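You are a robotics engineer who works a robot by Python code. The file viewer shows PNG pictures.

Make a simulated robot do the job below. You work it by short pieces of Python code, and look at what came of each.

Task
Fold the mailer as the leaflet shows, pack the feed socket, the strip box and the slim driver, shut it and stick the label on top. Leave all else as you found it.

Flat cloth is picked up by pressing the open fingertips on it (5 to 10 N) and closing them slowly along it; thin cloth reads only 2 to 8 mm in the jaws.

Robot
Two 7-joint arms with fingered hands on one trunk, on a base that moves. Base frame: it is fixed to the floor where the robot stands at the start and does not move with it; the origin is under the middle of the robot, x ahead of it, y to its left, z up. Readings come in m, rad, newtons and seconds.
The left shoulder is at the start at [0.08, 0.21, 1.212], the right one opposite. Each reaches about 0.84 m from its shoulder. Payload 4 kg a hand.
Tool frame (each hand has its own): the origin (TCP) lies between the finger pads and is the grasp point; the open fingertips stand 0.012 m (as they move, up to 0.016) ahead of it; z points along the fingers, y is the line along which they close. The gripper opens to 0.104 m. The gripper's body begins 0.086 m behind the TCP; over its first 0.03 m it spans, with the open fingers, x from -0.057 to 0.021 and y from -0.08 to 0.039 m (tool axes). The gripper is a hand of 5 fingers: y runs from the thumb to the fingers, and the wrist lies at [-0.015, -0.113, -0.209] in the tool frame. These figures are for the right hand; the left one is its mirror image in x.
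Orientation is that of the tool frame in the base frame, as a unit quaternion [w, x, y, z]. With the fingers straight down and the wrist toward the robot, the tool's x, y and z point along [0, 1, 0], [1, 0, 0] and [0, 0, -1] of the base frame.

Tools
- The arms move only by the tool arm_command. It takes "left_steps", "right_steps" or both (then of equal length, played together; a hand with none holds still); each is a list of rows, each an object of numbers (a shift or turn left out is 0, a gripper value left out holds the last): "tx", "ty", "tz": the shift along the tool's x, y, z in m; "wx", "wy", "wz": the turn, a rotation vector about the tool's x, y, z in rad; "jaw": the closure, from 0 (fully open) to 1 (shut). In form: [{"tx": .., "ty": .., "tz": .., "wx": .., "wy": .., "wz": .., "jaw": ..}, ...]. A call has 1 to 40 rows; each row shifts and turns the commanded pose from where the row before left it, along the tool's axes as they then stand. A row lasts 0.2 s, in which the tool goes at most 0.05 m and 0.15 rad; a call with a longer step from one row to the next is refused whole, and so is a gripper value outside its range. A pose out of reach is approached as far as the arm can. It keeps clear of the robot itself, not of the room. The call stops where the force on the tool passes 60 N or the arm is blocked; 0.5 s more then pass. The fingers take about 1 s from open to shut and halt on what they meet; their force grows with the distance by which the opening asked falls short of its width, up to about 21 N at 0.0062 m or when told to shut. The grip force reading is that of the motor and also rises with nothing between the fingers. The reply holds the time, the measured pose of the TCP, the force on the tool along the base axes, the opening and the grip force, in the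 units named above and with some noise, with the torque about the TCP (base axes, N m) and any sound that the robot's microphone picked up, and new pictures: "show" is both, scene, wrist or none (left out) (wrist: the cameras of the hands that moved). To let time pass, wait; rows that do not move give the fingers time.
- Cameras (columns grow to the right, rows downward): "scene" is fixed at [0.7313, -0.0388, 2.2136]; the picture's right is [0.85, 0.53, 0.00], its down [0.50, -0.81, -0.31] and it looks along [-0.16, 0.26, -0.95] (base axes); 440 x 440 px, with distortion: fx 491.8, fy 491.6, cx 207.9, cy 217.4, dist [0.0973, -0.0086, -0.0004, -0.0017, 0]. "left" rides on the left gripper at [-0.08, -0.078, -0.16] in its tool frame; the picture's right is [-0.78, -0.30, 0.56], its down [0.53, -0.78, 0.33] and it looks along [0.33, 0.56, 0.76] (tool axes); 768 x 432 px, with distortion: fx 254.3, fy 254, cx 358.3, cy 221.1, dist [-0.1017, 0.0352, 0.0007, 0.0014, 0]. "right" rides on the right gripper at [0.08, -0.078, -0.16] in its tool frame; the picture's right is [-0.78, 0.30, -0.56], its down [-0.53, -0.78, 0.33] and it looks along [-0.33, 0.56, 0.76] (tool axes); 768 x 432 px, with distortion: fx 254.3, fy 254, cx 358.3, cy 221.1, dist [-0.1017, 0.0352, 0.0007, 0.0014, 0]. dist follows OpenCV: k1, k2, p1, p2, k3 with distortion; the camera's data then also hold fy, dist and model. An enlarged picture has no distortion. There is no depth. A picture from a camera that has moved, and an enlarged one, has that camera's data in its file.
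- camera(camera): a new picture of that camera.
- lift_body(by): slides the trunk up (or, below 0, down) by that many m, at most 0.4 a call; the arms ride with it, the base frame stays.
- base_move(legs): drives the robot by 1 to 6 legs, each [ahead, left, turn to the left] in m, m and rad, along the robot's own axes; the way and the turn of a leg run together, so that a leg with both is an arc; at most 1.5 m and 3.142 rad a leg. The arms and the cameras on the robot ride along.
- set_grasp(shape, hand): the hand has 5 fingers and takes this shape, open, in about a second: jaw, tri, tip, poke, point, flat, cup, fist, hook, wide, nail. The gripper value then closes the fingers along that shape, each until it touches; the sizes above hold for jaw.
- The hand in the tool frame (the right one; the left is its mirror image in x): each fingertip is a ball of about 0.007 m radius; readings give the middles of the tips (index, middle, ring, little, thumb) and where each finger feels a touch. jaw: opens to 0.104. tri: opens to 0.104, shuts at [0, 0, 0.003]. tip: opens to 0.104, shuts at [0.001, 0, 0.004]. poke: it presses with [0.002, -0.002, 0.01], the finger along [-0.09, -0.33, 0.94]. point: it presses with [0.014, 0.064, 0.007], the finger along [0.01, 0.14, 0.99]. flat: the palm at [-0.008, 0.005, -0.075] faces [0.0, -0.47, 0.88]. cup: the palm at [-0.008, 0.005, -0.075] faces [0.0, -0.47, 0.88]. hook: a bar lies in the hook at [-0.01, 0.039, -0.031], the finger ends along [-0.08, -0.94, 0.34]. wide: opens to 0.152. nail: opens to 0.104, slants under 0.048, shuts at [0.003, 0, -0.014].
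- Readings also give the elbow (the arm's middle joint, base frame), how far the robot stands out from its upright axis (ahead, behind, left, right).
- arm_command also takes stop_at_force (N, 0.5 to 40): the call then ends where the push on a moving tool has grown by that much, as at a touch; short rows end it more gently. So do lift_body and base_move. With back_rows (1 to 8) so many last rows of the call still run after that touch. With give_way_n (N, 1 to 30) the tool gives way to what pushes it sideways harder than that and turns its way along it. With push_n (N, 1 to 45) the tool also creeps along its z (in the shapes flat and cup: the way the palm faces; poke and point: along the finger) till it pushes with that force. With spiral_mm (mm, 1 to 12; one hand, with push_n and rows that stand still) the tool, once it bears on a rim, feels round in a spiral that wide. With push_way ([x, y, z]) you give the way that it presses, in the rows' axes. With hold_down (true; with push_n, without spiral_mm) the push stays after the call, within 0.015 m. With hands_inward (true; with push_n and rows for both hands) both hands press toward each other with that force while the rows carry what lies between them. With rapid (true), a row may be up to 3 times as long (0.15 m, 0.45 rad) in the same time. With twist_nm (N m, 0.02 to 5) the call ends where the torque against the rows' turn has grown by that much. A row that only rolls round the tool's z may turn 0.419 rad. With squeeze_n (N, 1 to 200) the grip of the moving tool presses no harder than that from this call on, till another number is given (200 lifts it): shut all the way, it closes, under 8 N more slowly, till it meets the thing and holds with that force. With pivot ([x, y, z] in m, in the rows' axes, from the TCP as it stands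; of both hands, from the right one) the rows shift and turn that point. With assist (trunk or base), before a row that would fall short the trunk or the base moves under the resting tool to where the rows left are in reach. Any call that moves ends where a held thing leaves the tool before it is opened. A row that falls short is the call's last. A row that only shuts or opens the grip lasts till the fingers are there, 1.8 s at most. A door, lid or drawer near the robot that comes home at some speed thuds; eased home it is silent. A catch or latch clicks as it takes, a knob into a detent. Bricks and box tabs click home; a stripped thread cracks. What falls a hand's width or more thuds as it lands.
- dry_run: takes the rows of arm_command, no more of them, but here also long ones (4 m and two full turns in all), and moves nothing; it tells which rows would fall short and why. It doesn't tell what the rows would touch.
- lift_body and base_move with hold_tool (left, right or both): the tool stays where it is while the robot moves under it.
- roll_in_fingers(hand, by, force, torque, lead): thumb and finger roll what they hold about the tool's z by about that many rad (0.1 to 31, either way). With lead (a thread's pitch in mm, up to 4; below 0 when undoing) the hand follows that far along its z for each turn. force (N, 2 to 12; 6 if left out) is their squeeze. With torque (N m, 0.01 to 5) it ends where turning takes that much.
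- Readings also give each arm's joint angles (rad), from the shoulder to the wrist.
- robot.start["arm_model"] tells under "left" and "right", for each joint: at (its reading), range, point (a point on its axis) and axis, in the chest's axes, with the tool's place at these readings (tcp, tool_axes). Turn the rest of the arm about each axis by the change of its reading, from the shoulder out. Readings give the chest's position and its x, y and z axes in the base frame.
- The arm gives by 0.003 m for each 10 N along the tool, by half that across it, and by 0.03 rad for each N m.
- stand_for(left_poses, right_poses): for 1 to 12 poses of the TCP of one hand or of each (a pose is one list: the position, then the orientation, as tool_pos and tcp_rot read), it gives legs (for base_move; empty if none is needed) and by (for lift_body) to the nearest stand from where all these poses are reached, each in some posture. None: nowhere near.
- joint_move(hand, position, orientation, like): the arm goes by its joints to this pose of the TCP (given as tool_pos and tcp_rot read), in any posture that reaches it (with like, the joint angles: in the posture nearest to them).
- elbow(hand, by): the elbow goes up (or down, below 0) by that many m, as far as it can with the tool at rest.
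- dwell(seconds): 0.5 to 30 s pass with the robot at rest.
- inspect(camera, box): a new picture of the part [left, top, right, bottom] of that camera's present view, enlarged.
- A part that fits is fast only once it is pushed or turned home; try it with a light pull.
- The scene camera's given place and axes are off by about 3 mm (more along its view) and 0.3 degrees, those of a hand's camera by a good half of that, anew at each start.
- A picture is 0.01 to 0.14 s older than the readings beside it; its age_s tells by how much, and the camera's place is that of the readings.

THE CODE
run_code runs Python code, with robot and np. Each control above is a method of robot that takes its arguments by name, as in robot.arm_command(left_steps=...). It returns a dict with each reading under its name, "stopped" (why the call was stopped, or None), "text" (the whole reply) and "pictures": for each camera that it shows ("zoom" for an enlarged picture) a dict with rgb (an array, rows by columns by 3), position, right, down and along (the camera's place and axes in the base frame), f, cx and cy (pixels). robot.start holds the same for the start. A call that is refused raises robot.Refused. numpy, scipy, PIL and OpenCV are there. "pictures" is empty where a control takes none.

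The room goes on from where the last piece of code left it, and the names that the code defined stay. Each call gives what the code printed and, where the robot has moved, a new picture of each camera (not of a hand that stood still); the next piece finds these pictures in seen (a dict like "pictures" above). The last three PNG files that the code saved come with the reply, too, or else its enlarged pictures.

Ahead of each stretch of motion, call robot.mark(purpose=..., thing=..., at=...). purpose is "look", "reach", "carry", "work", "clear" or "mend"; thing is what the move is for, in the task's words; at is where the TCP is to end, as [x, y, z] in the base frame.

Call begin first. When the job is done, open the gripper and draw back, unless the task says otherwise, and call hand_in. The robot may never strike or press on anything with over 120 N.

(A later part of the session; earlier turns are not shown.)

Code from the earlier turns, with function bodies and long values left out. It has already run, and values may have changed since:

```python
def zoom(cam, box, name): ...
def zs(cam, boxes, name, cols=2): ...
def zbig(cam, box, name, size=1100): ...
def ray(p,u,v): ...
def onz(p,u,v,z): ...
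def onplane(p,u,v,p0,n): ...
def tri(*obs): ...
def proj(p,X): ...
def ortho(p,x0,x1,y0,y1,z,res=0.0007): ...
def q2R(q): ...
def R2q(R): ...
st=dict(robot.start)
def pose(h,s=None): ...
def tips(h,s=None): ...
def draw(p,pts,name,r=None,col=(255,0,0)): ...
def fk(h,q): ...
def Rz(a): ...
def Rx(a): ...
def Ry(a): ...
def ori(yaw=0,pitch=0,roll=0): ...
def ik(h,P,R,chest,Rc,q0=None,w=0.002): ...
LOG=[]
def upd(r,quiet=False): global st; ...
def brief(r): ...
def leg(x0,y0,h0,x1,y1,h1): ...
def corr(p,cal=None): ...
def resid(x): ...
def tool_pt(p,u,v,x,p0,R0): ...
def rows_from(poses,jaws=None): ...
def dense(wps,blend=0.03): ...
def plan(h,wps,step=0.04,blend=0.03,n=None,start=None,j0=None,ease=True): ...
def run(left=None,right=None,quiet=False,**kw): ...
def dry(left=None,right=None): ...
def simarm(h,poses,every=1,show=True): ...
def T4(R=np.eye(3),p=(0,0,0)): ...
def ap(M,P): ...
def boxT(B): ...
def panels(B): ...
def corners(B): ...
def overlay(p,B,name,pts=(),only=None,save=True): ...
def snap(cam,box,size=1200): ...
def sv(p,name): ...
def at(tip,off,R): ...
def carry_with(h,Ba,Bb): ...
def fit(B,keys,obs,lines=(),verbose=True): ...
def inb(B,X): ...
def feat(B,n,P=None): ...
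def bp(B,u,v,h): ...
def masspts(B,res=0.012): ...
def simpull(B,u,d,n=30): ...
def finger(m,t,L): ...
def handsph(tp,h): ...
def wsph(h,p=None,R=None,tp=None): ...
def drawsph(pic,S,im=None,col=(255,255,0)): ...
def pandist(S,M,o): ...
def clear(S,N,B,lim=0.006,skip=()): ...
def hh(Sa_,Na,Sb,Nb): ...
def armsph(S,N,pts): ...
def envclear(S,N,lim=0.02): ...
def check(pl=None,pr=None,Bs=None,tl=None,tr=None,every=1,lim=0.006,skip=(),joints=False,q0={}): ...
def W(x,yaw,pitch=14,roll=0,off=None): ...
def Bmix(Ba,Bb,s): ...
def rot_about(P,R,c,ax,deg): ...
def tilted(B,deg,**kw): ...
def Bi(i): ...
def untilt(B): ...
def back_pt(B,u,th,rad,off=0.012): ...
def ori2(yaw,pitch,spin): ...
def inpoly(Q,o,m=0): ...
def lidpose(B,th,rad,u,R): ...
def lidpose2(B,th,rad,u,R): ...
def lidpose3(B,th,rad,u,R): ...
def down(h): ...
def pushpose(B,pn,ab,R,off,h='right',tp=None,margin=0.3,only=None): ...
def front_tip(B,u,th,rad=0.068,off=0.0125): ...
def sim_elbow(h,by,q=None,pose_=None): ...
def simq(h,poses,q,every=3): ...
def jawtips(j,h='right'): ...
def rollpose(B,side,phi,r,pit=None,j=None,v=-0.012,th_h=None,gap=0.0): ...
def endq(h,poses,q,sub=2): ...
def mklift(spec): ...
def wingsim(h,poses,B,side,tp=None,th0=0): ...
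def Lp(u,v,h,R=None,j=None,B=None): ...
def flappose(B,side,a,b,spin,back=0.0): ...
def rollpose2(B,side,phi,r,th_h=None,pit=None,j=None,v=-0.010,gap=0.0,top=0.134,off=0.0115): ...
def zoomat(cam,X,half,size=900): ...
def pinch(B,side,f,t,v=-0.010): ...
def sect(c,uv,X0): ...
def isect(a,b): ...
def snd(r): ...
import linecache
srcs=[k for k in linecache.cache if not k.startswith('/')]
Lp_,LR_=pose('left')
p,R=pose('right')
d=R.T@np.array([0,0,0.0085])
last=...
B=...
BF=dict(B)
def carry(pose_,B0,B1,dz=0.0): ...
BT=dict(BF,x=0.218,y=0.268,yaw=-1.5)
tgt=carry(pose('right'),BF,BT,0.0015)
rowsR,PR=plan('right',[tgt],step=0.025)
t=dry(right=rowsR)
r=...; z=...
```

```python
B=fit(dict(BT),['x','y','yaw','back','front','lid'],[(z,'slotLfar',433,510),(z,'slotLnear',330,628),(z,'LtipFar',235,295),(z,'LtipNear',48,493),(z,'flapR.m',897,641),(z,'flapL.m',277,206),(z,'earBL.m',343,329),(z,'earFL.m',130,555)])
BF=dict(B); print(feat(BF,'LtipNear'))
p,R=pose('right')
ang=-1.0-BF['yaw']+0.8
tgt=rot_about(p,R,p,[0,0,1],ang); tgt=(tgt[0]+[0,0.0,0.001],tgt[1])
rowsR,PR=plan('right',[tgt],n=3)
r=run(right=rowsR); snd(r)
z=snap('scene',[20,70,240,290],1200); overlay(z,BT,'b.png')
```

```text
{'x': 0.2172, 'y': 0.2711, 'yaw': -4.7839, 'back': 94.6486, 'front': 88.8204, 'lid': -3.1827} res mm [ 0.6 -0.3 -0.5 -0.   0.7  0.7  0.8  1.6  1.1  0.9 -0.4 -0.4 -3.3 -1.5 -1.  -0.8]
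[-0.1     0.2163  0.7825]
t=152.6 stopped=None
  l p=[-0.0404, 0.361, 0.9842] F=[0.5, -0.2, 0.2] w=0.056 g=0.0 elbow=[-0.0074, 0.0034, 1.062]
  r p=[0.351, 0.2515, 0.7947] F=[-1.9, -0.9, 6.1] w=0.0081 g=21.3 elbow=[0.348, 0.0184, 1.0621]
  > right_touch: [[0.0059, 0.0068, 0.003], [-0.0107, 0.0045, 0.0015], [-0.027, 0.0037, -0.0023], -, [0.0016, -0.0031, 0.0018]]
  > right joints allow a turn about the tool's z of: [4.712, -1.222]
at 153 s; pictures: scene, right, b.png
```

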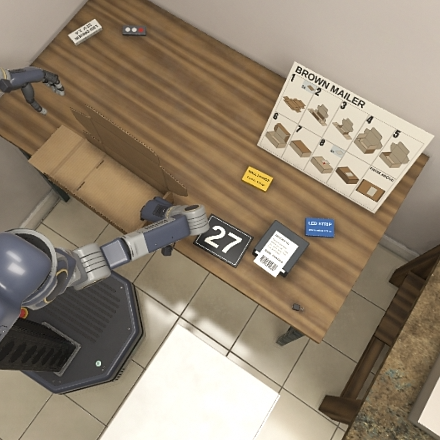

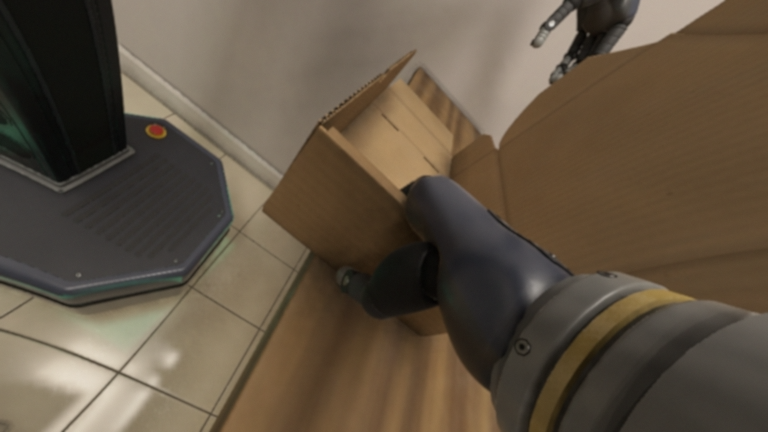

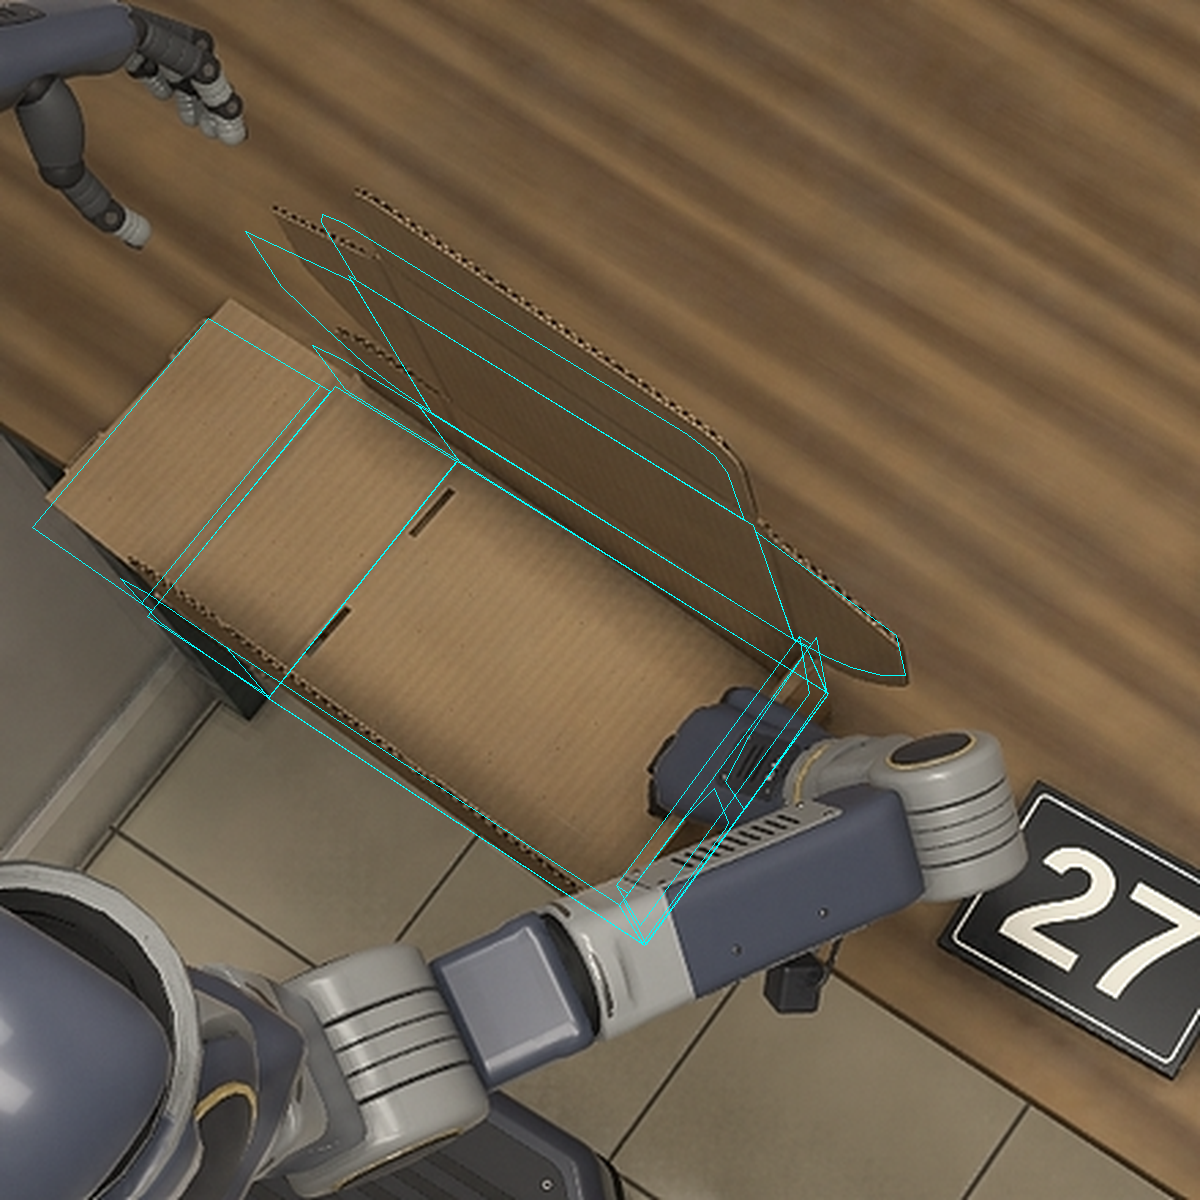

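```python
B=fit(dict(BF),['x','y','yaw','back','front','lid'],[(z,'slotLfar',432,513),(z,'slotLnear',328,630),(z,'LtipFar',231,298),(z,'LtipNear',46,497),(z,'flapR.m',899,639),(z,'flapL.m',274,209),(z,'earBL.m',339,331),(z,'earFL.m',128,559)])
BF=dict(B,back=91,lid=2.5); yb=BF['yaw']
TL5=jawtips(0.45,'left')
def earposes(B,spec,pn='eBL'):
    L=[]
    for ps,lev,hh_,yw,pt,rl in spec:
        R=ori(yw+B['yaw'],pt,rl); sg=1 if pn=='eBL' else -1
        p,n,Q=pushpose(dict(B,**{pn:ps}),pn,(sg*hh_,lev),R,TL5[0],h='left',tp=TL5,margin=0.0); L.append((p,R)); print(ps,n,Q.round(3),inb(B,p+R@TL5[0]).round(3))
    return L
EB=[(0,0.070,0.052,-22,8,-26),(22,0.070,0.052,-26,10,-24),(45,0.070,0.052,-32,12,-20),(68,0.070,0.052,-38,14,-15),(90,0.070,0.052,-44,16,-10),(115,0.070,0.052,-50,20,-5),(139,0.070,0.052,-54,22,0)]
peb=earposes(BF,EB)
qq=check(pl=peb,Bs=lambda i:dict(BF,eBL=EB[i][0]),tl=TL5,joints=True,lim=0.012,skip=('oR','bR','iR','eFR','eBR','base'))
```

```text
{'x': 0.2174, 'y': 0.2704, 'yaw': -4.3717, 'back': 94.5276, 'front': 88.6319, 'lid': -3.0843} res mm [ 0.2 -0.8  0.1  0.4  0.9  0.9  0.6  1.9  0.5  0.9 -0.3 -0.7 -2.6 -1.3 -0.8 -0.7]
0 idxtip [0.052 0.07 ] [-0.2    0.098  0.052]
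22 idxtip [0.052 0.07 ] [-0.199  0.071  0.052]
45 idxtip [0.052 0.07 ] [-0.187  0.045  0.051]
68 idx [0.067 0.061] [-0.167  0.027  0.051]
90 idx [0.067 0.062] [-0.146  0.018  0.051]
115 mid [0.064 0.049] [-0.118  0.016  0.051]
139 ring [0.07  0.039] [-0.096  0.02   0.051]
0 elbow-elbow 251  | L: eBL/idx(out)10 eBL/idxtip(out)0 eBL/midtip(out)6  [-0.34  0.3   0.88  1.08  0.69 -1.2  -1.05] | R:  TABLE/thumbtip 4 
1 elbow-elbow 260  | L: eBL/idx(out)9 eBL/idxtip(out)0 eBL/midtip(out)11  [-0.38  0.21  0.88  1.15  0.78 -1.22 -1.11] | R:  TABLE/thumbtip 4 
2 idxtip-ring 265  | L: eBL/idx(out)5 eBL/idxtip(out)0  [-0.44  0.11  0.85  1.23  0.87 -1.21 -1.18] | R:  TABLE/thumbtip 4 
3 idx-ring 241  | L: eBL/idx(out)-0 eBL/idxtip(out)-0  [-0.51  0.01  0.78  1.29  0.96 -1.14 -1.26] | R:  TABLE/thumbtip 4 
4 idx-ring 218  | L: eBL/idx(out)0 eBL/idxtip(out)0 eBL/mid(out)9 eBL/midtip(out)9  [-0.55 -0.03  0.74  1.31  1.02 -1.09 -1.36] | R:  TABLE/thumbtip 4 
5 idx-ring 190  | L: eBL/idx(out)0 eBL/idxtip(out)0 eBL/mid(out)0 eBL/midtip(out)0 eBL/ring(out)7 eBL/ringtip(out)7  [-0.59 -0.05  0.69  1.29  1.11 -1.03 -1.51] | R:  TABLE/thumbtip 4 
6 idx-ring 167  | L: eBL/idx(out)10 eBL/idxtip(out)10 eBL/mid(out)1 eBL/midtip(out)1 eBL/ring(out)-0 eBL/ringtip(out)-0 eBL/lit(out)9 eBL/littip(out)9  [-0.62 -0.04  0.66  1.27  1.16 -0.98 -1.63] | R:  TABLE/thumbtip 4
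at 153 s; pictures: none, as the robot has not moved
```

```python
T=boxT(BF)[:3,:3]; p0,R0=peb[0]
wl=[(p0+T@[-0.035,0.018,0.055],R0,0.45),(p0+T@[-0.008,0.014,0.004],R0,0.45),(p0+T@[0,0.006,0],R0,0.45)]
rowsL,PL=plan('left',wl,step=0.035,blend=0.015)
piv=pose('right')[0]; X=p0+R0@TL5[0]; X2=rot_about(X,np.eye(3),piv,[0,0,1],3.2)[0]
rows2,PL2=plan('left',[(p0+(X2-X),R0)],n=4,start=PL[-1])
qq=check(pl=PL,Bs=BF,tl=TL5,lim=0.015,skip=('oR','bR','iR','eFR','eBR','base'))
t=dry(left=rowsL+rows2)
if 'every row' in t:
    robot.mark(purpose='reach',thing='mailer back left ear',at=[float(x) for x in wl[-1][0]])
    r=run(left=rowsL)
    robot.mark(purpose='work',thing='mailer (square it by its back left ear)',at=[float(x) for x in PL2[-1][0]])
    r=run(left=rows2); snd(r)
    z=snap('scene',[20,70,240,290],1200); overlay(z,BT,'b.png',pts=tips('left'))
```

```text
0 elbow-elbow 248  | L:    | R:  TABLE/thumbtip 4 
1 elbow-elbow 248  | L:   
2 elbow-elbow 249  | L:   
3 elbow-elbow 250  | L:   
4 elbow-elbow 253  | L:   
5 elbow-elbow 253  | L:   
6 elbow-elbow 252  | L: eBL/idxtip(out)13  
7 elbow-elbow 251  | L: eBL/idxtip(out)6 eBL/midtip(out)12  
every row is in reach
t=154.3 stopped=None
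  l p=[0.0052, 0.3618, 0.831] F=[-0.3, -0.8, 0.2] w=0.056 g=0.0 elbow=[-0.0123, 0.0148, 1.0632]
  r p=[0.3513, 0.2517, 0.7948] F=[-0.7, -1.1, 6.0] w=0.008 g=20.7 elbow=[0.3495, 0.0228, 1.0606]
  > right_touch: [[0.007, 0.0066, 0.003], [-0.0103, 0.0059, 0.0022], [-0.0267, 0.0029, -0.0017], -, [0.0016, -0.0029, 0.0021]]
  > left joints allow a turn about the tool's z of: [1.047, -2.793]
t=155.6 stopped=None
  l p=[-0.0011, 0.3359, 0.8316] F=[0.3, 0.8, 0.3] w=0.0564 g=0.0 elbow=[-0.0155, -0.0117, 1.0606]
  r p=[0.3514, 0.2517, 0.7948] F=[-0.5, -1.8, 5.8] w=0.0077 g=21.0 elbow=[0.3495, 0.0228, 1.0606]
  > right_touch: [[0.0065, 0.0067, 0.0029], [-0.01, 0.0057, 0.0015], [-0.0256, 0.0025, -0.0012], -, [-0.0002, -0.0032, 0.0023]]
  > left joints allow a turn about the tool's z of: [1.222, -3.142]
at 156 s; pictures: scene, left, b.png
```

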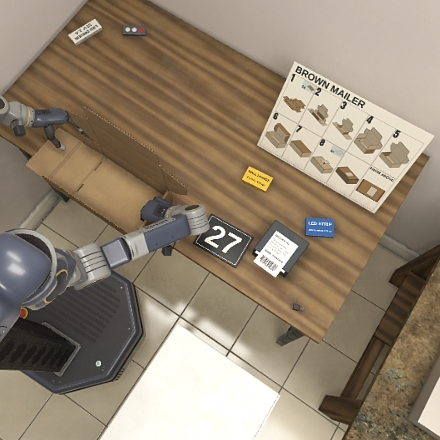

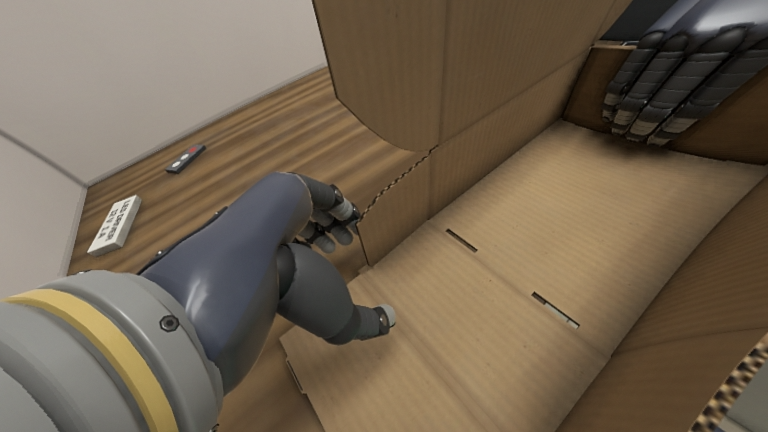

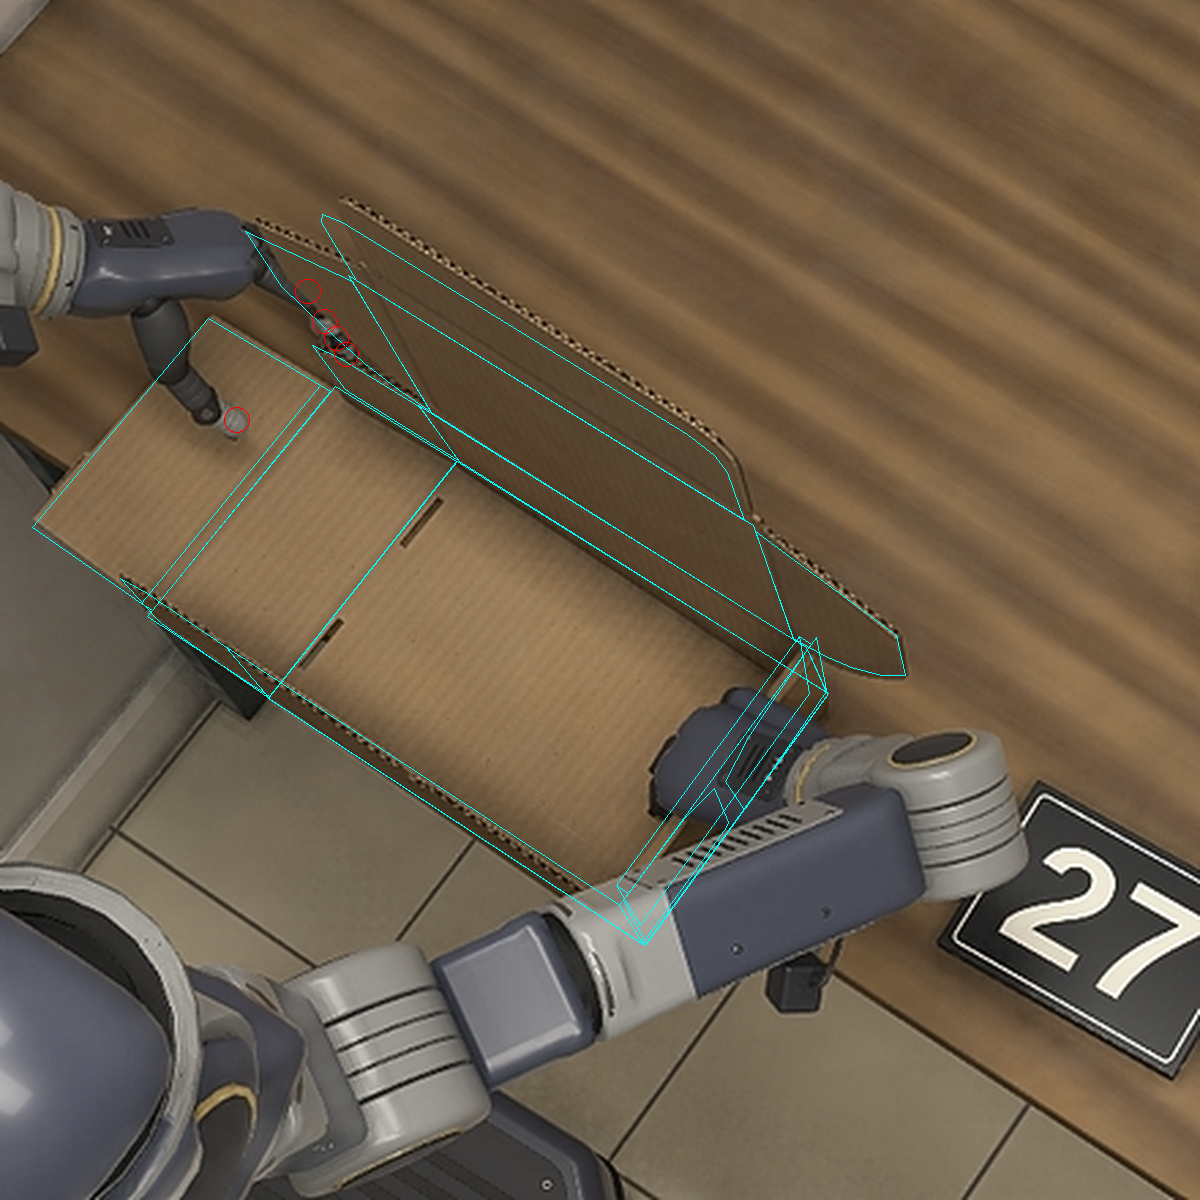

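```python
B=fit(dict(BF),['x','y','yaw','front'],[(z,'slotLfar',421,522),(z,'slotLnear',320,644),(z,'LtipFar',211,316),(z,'LtipNear',34,521),(z,'earFL.m',121,576),(z,'flapR.m',898,634)])
BF=dict(B); yb=BF['yaw']
RP=ori(90+yb,2)
p,R=pose('right'); c=inb(BF,p); print(c)
wr=[(bp(BF,c[0],c[1],0.035),R,0.6),(bp(BF,c[0]-0.006,-0.006,0.114),ori(90+yb,6),0.6),(bp(BF,0.05,0.002,0.112),RP,0.6),(bp(BF,0.045,0.002,0.02),RP,0.6)]
rowsR,PR=plan('right',wr,step=0.04,blend=0.02,j0=0.65)
rowsR=[{'jaw':0.65}]+rowsR; PR=[PR[0]]+PR
qq=check(pr=PR,Bs=BF,tr=jawtips(0.6),lim=0.008,joints=True,skip=('eFR','eBR','eBL'))
t=dry(right=rowsR)
```

```text
{'x': 0.2174, 'y': 0.2656, 'yaw': -2.459, 'front': 90.2661} res mm [-0.2 -0.   0.2  0.1  1.  -0.1 -0.4  0.8 -1.2 -0.9  0.5 -0. ]
[ 0.1345 -0.0082  0.0123]
0 elbow-elbow 258  | L:    | R: base/idxtip(in)5 base/midtip(in)5 oR/palm(in)-16 oR/idx(in)-5 oR/mid(in)3 oR/ring(in)2 oR/lit(in)-4 bR/palm(in)-17 bR/idx(in)0 bR/mid(in)1 bR/ring(in)-1 bR/lit(in)-3 iR/palm(in)-15 iR/idx(in)-8 iR/idxtip(out)7 iR/mid(out)-7 iR/ring(out)-8 iR/lit(in)-9 TABLE/thumbtip 1 [-0.08  0.32  0.68  0.99  0.43 -1.71 -2.21]
1 elbow-elbow 258  | R: base/idxtip(in)5 base/midtip(in)5 oR/palm(in)-16 oR/idx(in)-5 oR/mid(in)3 oR/ring(in)2 oR/lit(in)-4 bR/palm(in)-17 bR/idx(in)0 bR/mid(in)1 bR/ring(in)-1 bR/lit(in)-3 iR/palm(in)-15 iR/idx(in)-8 iR/idxtip(out)7 iR/mid(out)-7 iR/ring(out)-8 iR/lit(in)-9 TABLE/thumbtip 1 [-0.08  0.32  0.68  0.99  0.43 -1.71 -2.21]
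2 elbow-elbow 256  | R: oR/palm(in)-2 oR/idx(in)-5 oR/mid(in)4 oR/ring(in)3 oR/lit(in)-2 bR/palm(out)-5 bR/idx(out)-10 bR/mid(out)-4 bR/ring(out)-5 bR/lit(out)-8 iR/palm(in)-2 iR/idx(in)-7 iR/idxtip(out)7 iR/mid(out)-6 iR/ring(out)-5 iR/lit(out)-4  [-0.1   0.31  0.68  1.04  0.44 -1.74 -2.18]
3 elbow-elbow 254  | R:   [-0.14  0.28  0.69  1.18  0.49 -1.8  -2.09]
4 elbow-elbow 251  | R:   [-0.2   0.25  0.7   1.34  0.53 -1.86 -1.94]
5 elbow-elbow 249  | R:   [-0.29  0.23  0.68  1.45  0.57 -1.84 -1.78]
6 idx-ring 228  | R:   [-0.39  0.21  0.63  1.47  0.57 -1.75 -1.67]
7 idxtip-ring 201  | R:   [-0.43  0.2   0.6   1.39  0.56 -1.63 -1.66]
8 idxtip-ring 192  | R: fR/wrist(in)8  [-0.43  0.2   0.61  1.29  0.56 -1.54 -1.72]
9 idxtip-ring 188  | R: fR/wrist(in)3  [-0.42  0.21  0.61  1.2   0.56 -1.48 -1.77]
10 idxtip-ring 187  | R: fR/wrist(in)3  [-0.42  0.21  0.61  1.17  0.56 -1.46 -1.79]
every row is in reach
at 156 s; pictures: scene
```

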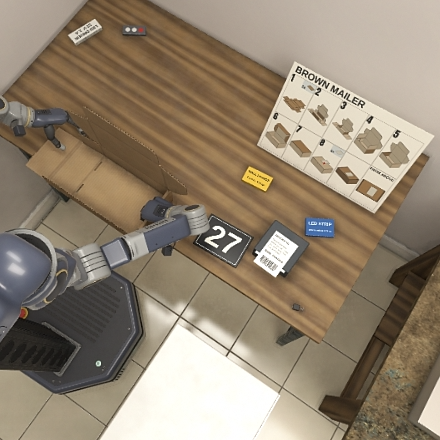

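```python
RP=ori(80+yb,2)
wr=[(bp(BF,c[0],c[1],0.035),R,0.6),(bp(BF,c[0]-0.006,-0.006,0.116),ori(88+yb,6),0.6),(bp(BF,0.05,0.004,0.114),RP,0.6),(bp(BF,0.045,0.004,0.02),RP,0.6)]
rowsR,PR=plan('right',wr,step=0.04,blend=0.02,j0=0.7)
d=R.T@np.array([0,0,0.002])
rowsR=[{'jaw':0.75,'tx':float(d[0]),'ty':float(d[1]),'tz':float(d[2])}]+rowsR
t=dry(right=rowsR)
if 'every row' in t:
    robot.mark(purpose='reach',thing='mailer base (hold it down)',at=[float(x) for x in wr[-1][0]])
    r=run(right=rowsR); snd(r)
    r=run(right=[{}]*5,push_n=18,push_way=down('right'),hold_down=True); snd(r)
    print(inb(BF,tips('right')).round(3))
    z=snap('scene',[20,70,240,290],1200); overlay(z,BF,'b.png',pts=tips('left'))
    zl=snap('left',[340,30,768,400],1400); overlay(zl,BF,'c.png')
```

```text
every row is in reach
t=158.0 stopped=None
  l p=[-0.0011, 0.336, 0.8313] F=[0.1, -0.1, 0.0] w=0.0564 g=0.0 elbow=[-0.0155, -0.0117, 1.0606]
  r p=[0.2619, 0.2669, 0.8038] F=[-0.7, -0.9, -0.4] w=0.0397 g=0.0 elbow=[0.3463, -0.0415, 1.0516]
  > right joints allow a turn about the tool's z of: [4.189, -1.92]
t=159.1 stopped=None
  l p=[-0.0012, 0.3355, 0.8311] F=[0.2, -0.1, -0.2] w=0.0564 g=0.0 elbow=[-0.019, -0.0111, 1.0603]
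  r p=[0.2606, 0.2692, 0.7939] F=[1.1, -2.4, 17.6] w=0.0417 g=0.1 elbow=[0.349, -0.0384, 1.0531]
  > left_mean force: [0.06, -0.28, -0.22]
  > right_mean force: [0.76, -0.8, 10.78]
  > right_still pressing with: 18
  > right_touch: [-, -, -, -, [0.0053, -0.0324, 0.0125]]
  > right joints allow a turn about the tool's z of: [4.014, -1.92]
[[ 0.016  0.004  0.008]
 [ 0.017  0.021  0.008]
 [ 0.02   0.036  0.011]
 [ 0.021  0.051  0.024]
 [ 0.072 -0.001  0.008]]
at 159 s; pictures: scene, right, b.png, c.png
```

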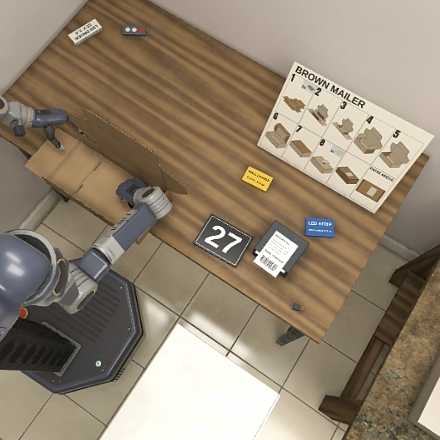

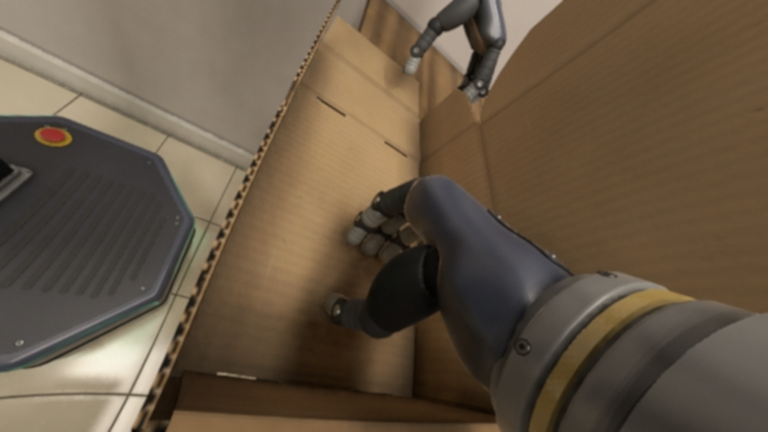

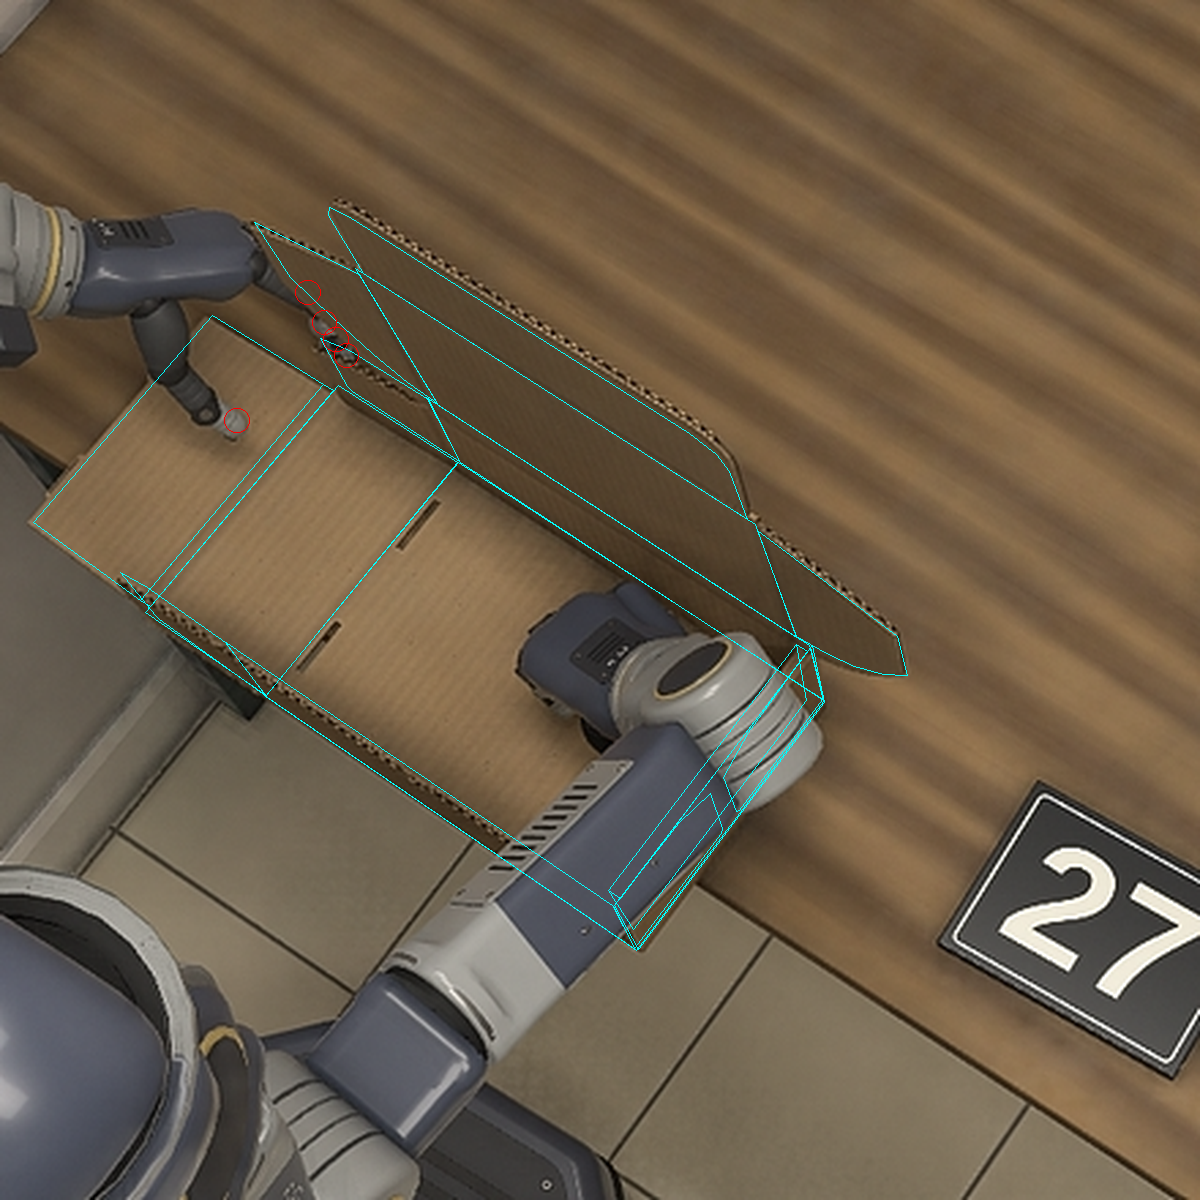

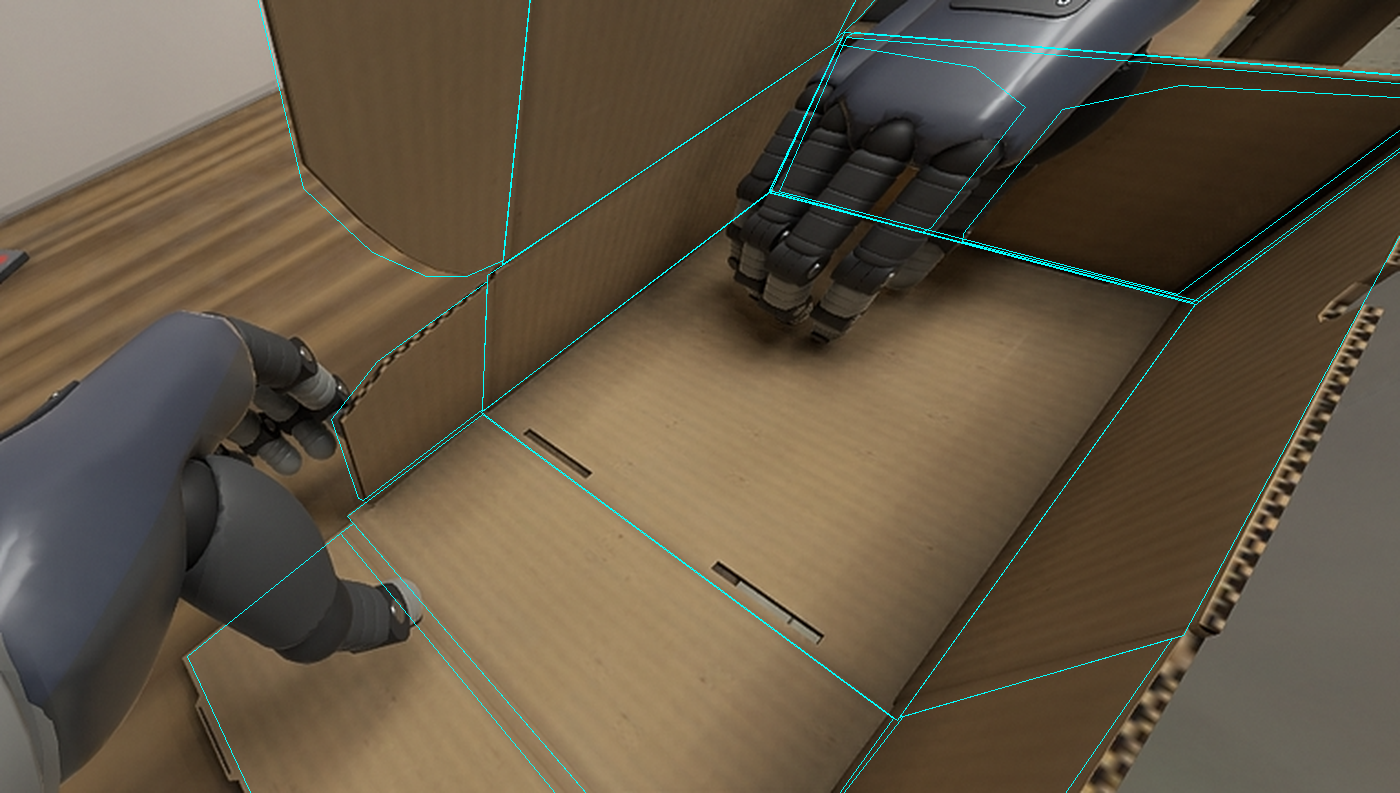

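```python
B=fit(dict(BF),['x','y','yaw','front','back'],[(z,'slotLfar',418,525),(z,'slotLnear',319,646),(z,'LtipFar',209,317),(z,'LtipNear',30,522),(z,'earFL.m',118,580),(zl,'slotLfar',558,453),(zl,'slotLnear',767,602),(zl,'LtipFar',184,657),(zl,'backL.m',494,274),(zl,'frontL.m',1212,628),(zl,'earBL.m',339,420)])
BF=dict(B); yb=BF['yaw']
EB=[(22,0.070,0.052,-25,10,-24),(45,0.070,0.052,-29,12,-20),(68,0.070,0.052,-32,14,-15),(90,0.070,0.052,-34,16,-10),(115,0.070,0.052,-34,18,-5),(139,0.070,0.052,-32,20,0)]
peb=earposes(BF,EB)
qq=check(pl=peb,Bs=lambda i:dict(BF,eBL=EB[i][0]),tl=TL5,joints=True,lim=0.012,skip=('oR','bR','iR','eFR','eBR','base'))
rowsL,PL=plan('left',peb,step=0.02,blend=0.004)
t=dry(left=rowsL)
if 'every row' in t:
    robot.mark(purpose='work',thing='mailer back left ear',at=[float(x) for x in peb[-1][0]])
    r=run(left=rowsL+[{},{}]); snd(r)
    z=snap('scene',[40,100,200,260],1100); overlay(z,dict(BF,eBL=139),'b.png',pts=tips('left'))
    zr=snap('right',[280,0,560,240],1100); overlay(zr,dict(BF,eBL=139),'c.png',only=['eBL','base','back'])
```

```text
{'x': 0.218, 'y': 0.2646, 'yaw': -2.4247, 'front': 89.9372, 'back': 92.8918} res mm [ 1.4 -0.6  0.7  0.2  1.9  0.5  1.7  1.5  0.  -1.5 -0.   1.2 -0.2  1.2  2.7  0.3 -0.2  1.1 -0.2  3.4 -1.2  0.5]
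22 idxtip [0.052 0.07 ] [-0.199  0.069  0.051]
45 idxtip [0.052 0.07 ] [-0.187  0.044  0.05 ]
68 idxtip [0.052 0.07 ] [-0.166  0.025  0.049]
90 idx [0.067 0.061] [-0.145  0.016  0.048]
115 idx [0.067 0.065] [-0.117  0.015  0.048]
139 mid [0.065 0.051] [-0.092  0.024  0.049]
0 idxtip-mid 177  | L: eBL/idx(out)10 eBL/idxtip(out)0 eBL/midtip(out)11  [-0.43  0.11  0.85  1.23  0.86 -1.15 -1.04] | R: fR/wrist(in)12 TABLE/thumbtip 3 
1 idxtip-mid 161  | L: eBL/idx(out)6 eBL/idxtip(out)-0  [-0.5  -0.02  0.78  1.31  0.97 -1.06 -1.08] | R: fR/wrist(in)12 TABLE/thumbtip 3 
2 idx-mid 138  | L: eBL/idx(out)1 eBL/idxtip(out)-0  [-0.54 -0.15  0.65  1.4   1.06 -0.9  -1.1 ] | R: fR/wrist(in)12 TABLE/thumbtip 3 
3 idx-mid 116  | L: eBL/idx(out)0 eBL/idxtip(out)0 eBL/mid(out)11 eBL/midtip(out)11  [-0.57 -0.23  0.53  1.44  1.1  -0.74 -1.13] | R: fR/wrist(in)12 TABLE/thumbtip 3 
4 idx-mid 88  | L: eBL/idx(out)0 eBL/idxtip(out)0 eBL/mid(out)5 eBL/midtip(out)5  [-0.6  -0.27  0.39  1.47  1.06 -0.53 -1.09] | R: fR/wrist(in)12 TABLE/thumbtip 3 
5 idx-mid 63  | L: eBL/idx(out)2 eBL/idxtip(out)2 eBL/mid(out)-0 eBL/midtip(out)-0 eBL/ring(out)5 eBL/ringtip(out)5  [-0.56 -0.26  0.23  1.46  0.89 -0.34 -0.96] | R: fR/wrist(in)12 TABLE/thumbtip 3 
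every row is in reach
t=163.1 stopped=None
  l p=[0.1003, 0.2668, 0.8214] F=[-0.3, -0.7, -0.4] w=0.0571 g=0.1 elbow=[-0.1036, -0.1408, 1.0653]
  r p=[0.2617, 0.2665, 0.7956] F=[1.6, -3.4, 18.0] w=0.0411 g=0.0 elbow=[0.3485, -0.0403, 1.0523]
  > left_mean force: [-0.98, -0.46, 0.15]
  > left_touch: [[-0.0095, 0.049, -0.0098], [0.0091, 0.055, -0.0061], -, -, -]
  > right_mean force: [2.39, -3.6, 16.98]
  > right_still pressing with: 18
  > right_touch: [-, -, -, -, [0.004, -0.0326, 0.0126]]
  > left joints allow a turn about the tool's z of: [2.618, 0.0]
at 163 s; pictures: scene, left, b.png, c.png
```

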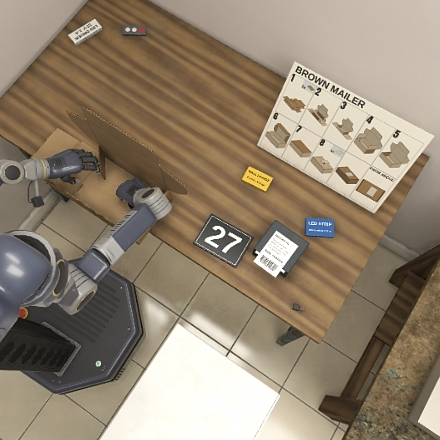

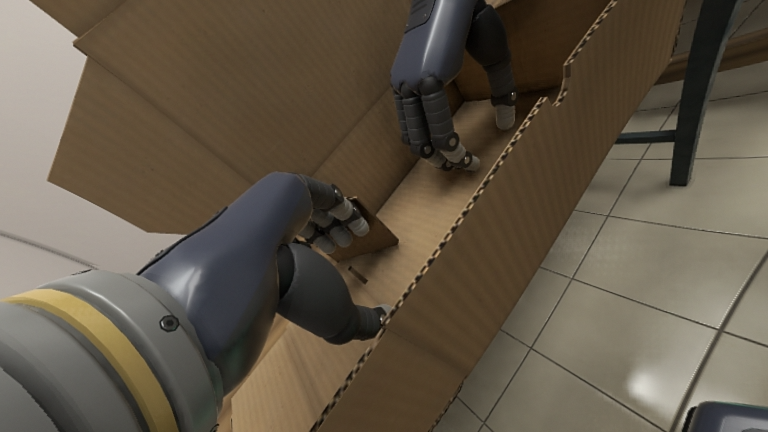

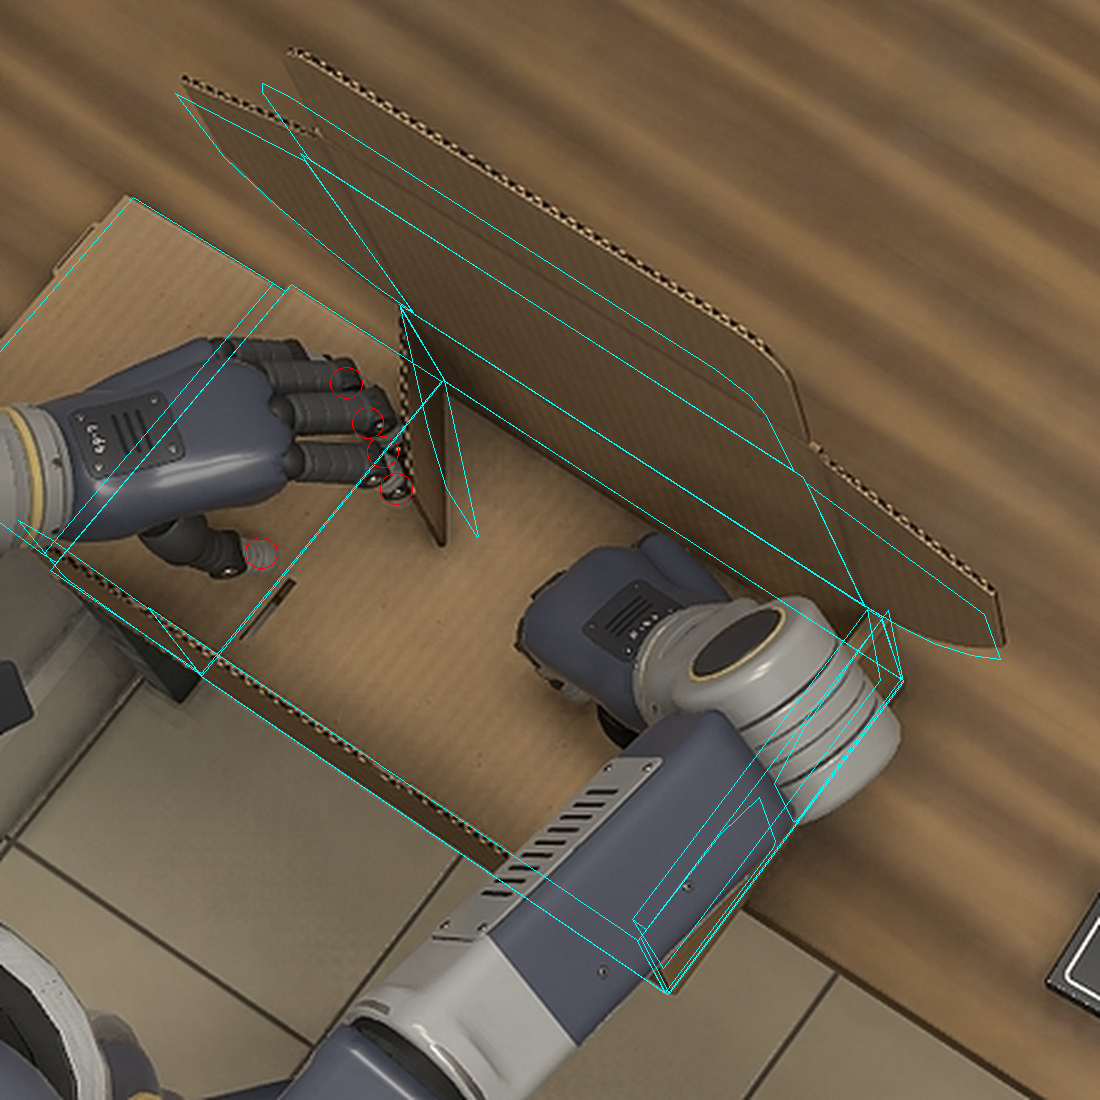

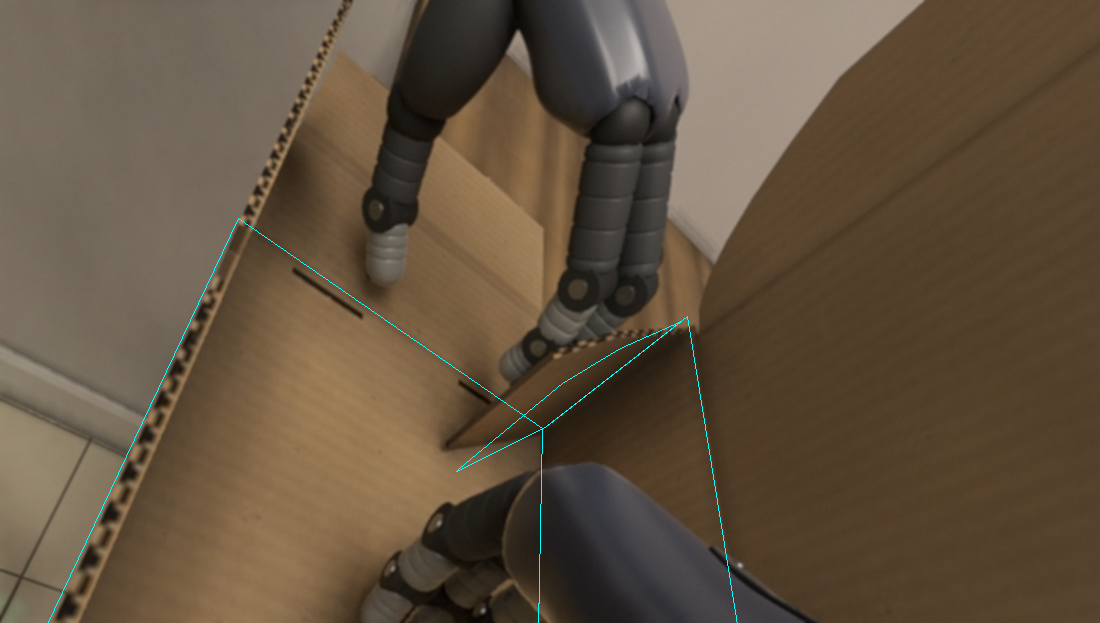

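```python
B=fit(dict(BF,eBL=128,lid=0),['back','eBL','lid'],[(z,'earBL0.m',443,545),(zr,'earBL0.m',446,448),(z,'earBL.m',412,487),(zr,'earBL.m',555,355),(z,'flapL.m',183,77),(z,'backL.m',403,306)])
print(st['left_joint angles'])
M=panels(B)['eBL'][0]; p,R=pose('left'); hinge=ap(M,[0.05,0,0])
d=(138-B['eBL'])*np.pi/180*0.052
tgt=p+Rz(5)@M[:3,2]*d
rowsL,PL=plan('left',[(tgt,Rz(-2)@R)],n=2)
Q,em=endq('left',PL,np.array(st['left_joint angles'])); print(d,Q.round(2))
r=run(left=rowsL+[{},{}]); snd(r)
z=snap('scene',[40,100,200,260],1100); overlay(z,dict(B,eBL=138),'b.png',pts=tips('left'))
zr=snap('right',[280,0,560,240],1100); overlay(zr,dict(B,eBL=138),'c.png',only=['eBL','base','back'])
```

```text
{'back': 91.6453, 'eBL': 130.7382, 'lid': 1.9445} res mm [ 2.8 -1.7 -0.2 -2.   2.4  1.4 -1.9 -1.   1.5  0.9  0.5 -3.3]
[-0.62, -0.267, 0.272, 1.456, 0.895, -0.319, -0.946]
0.006590610928572206 [[-0.63 -0.26  0.29  1.45  0.92 -0.34 -0.97]
 [-0.64 -0.24  0.31  1.44  0.94 -0.36 -1.01]]
t=164.0 stopped=None
  l p=[0.107, 0.2716, 0.8209] F=[-2.8, -0.5, 0.6] w=0.0571 g=0.0 elbow=[-0.1003, -0.1362, 1.0639]
  r p=[0.2616, 0.2666, 0.7956] F=[2.6, -3.2, 18.9] w=0.0411 g=0.1 elbow=[0.3485, -0.0403, 1.0523]
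  > left_mean force: [-1.2, -0.77, -0.14]
  > left_touch: [-, [0.0105, 0.0564, -0.0068], -, -, -]
  > right_mean force: [2.08, -3.35, 18.13]
  > right_still pressing with: 18
  > right_touch: [-, -, -, -, [0.004, -0.0318, 0.0124]]
  > left joints allow a turn about the tool's z of: [2.618, 0.0]
at 164 s; pictures: scene, left, b.png, c.png
```

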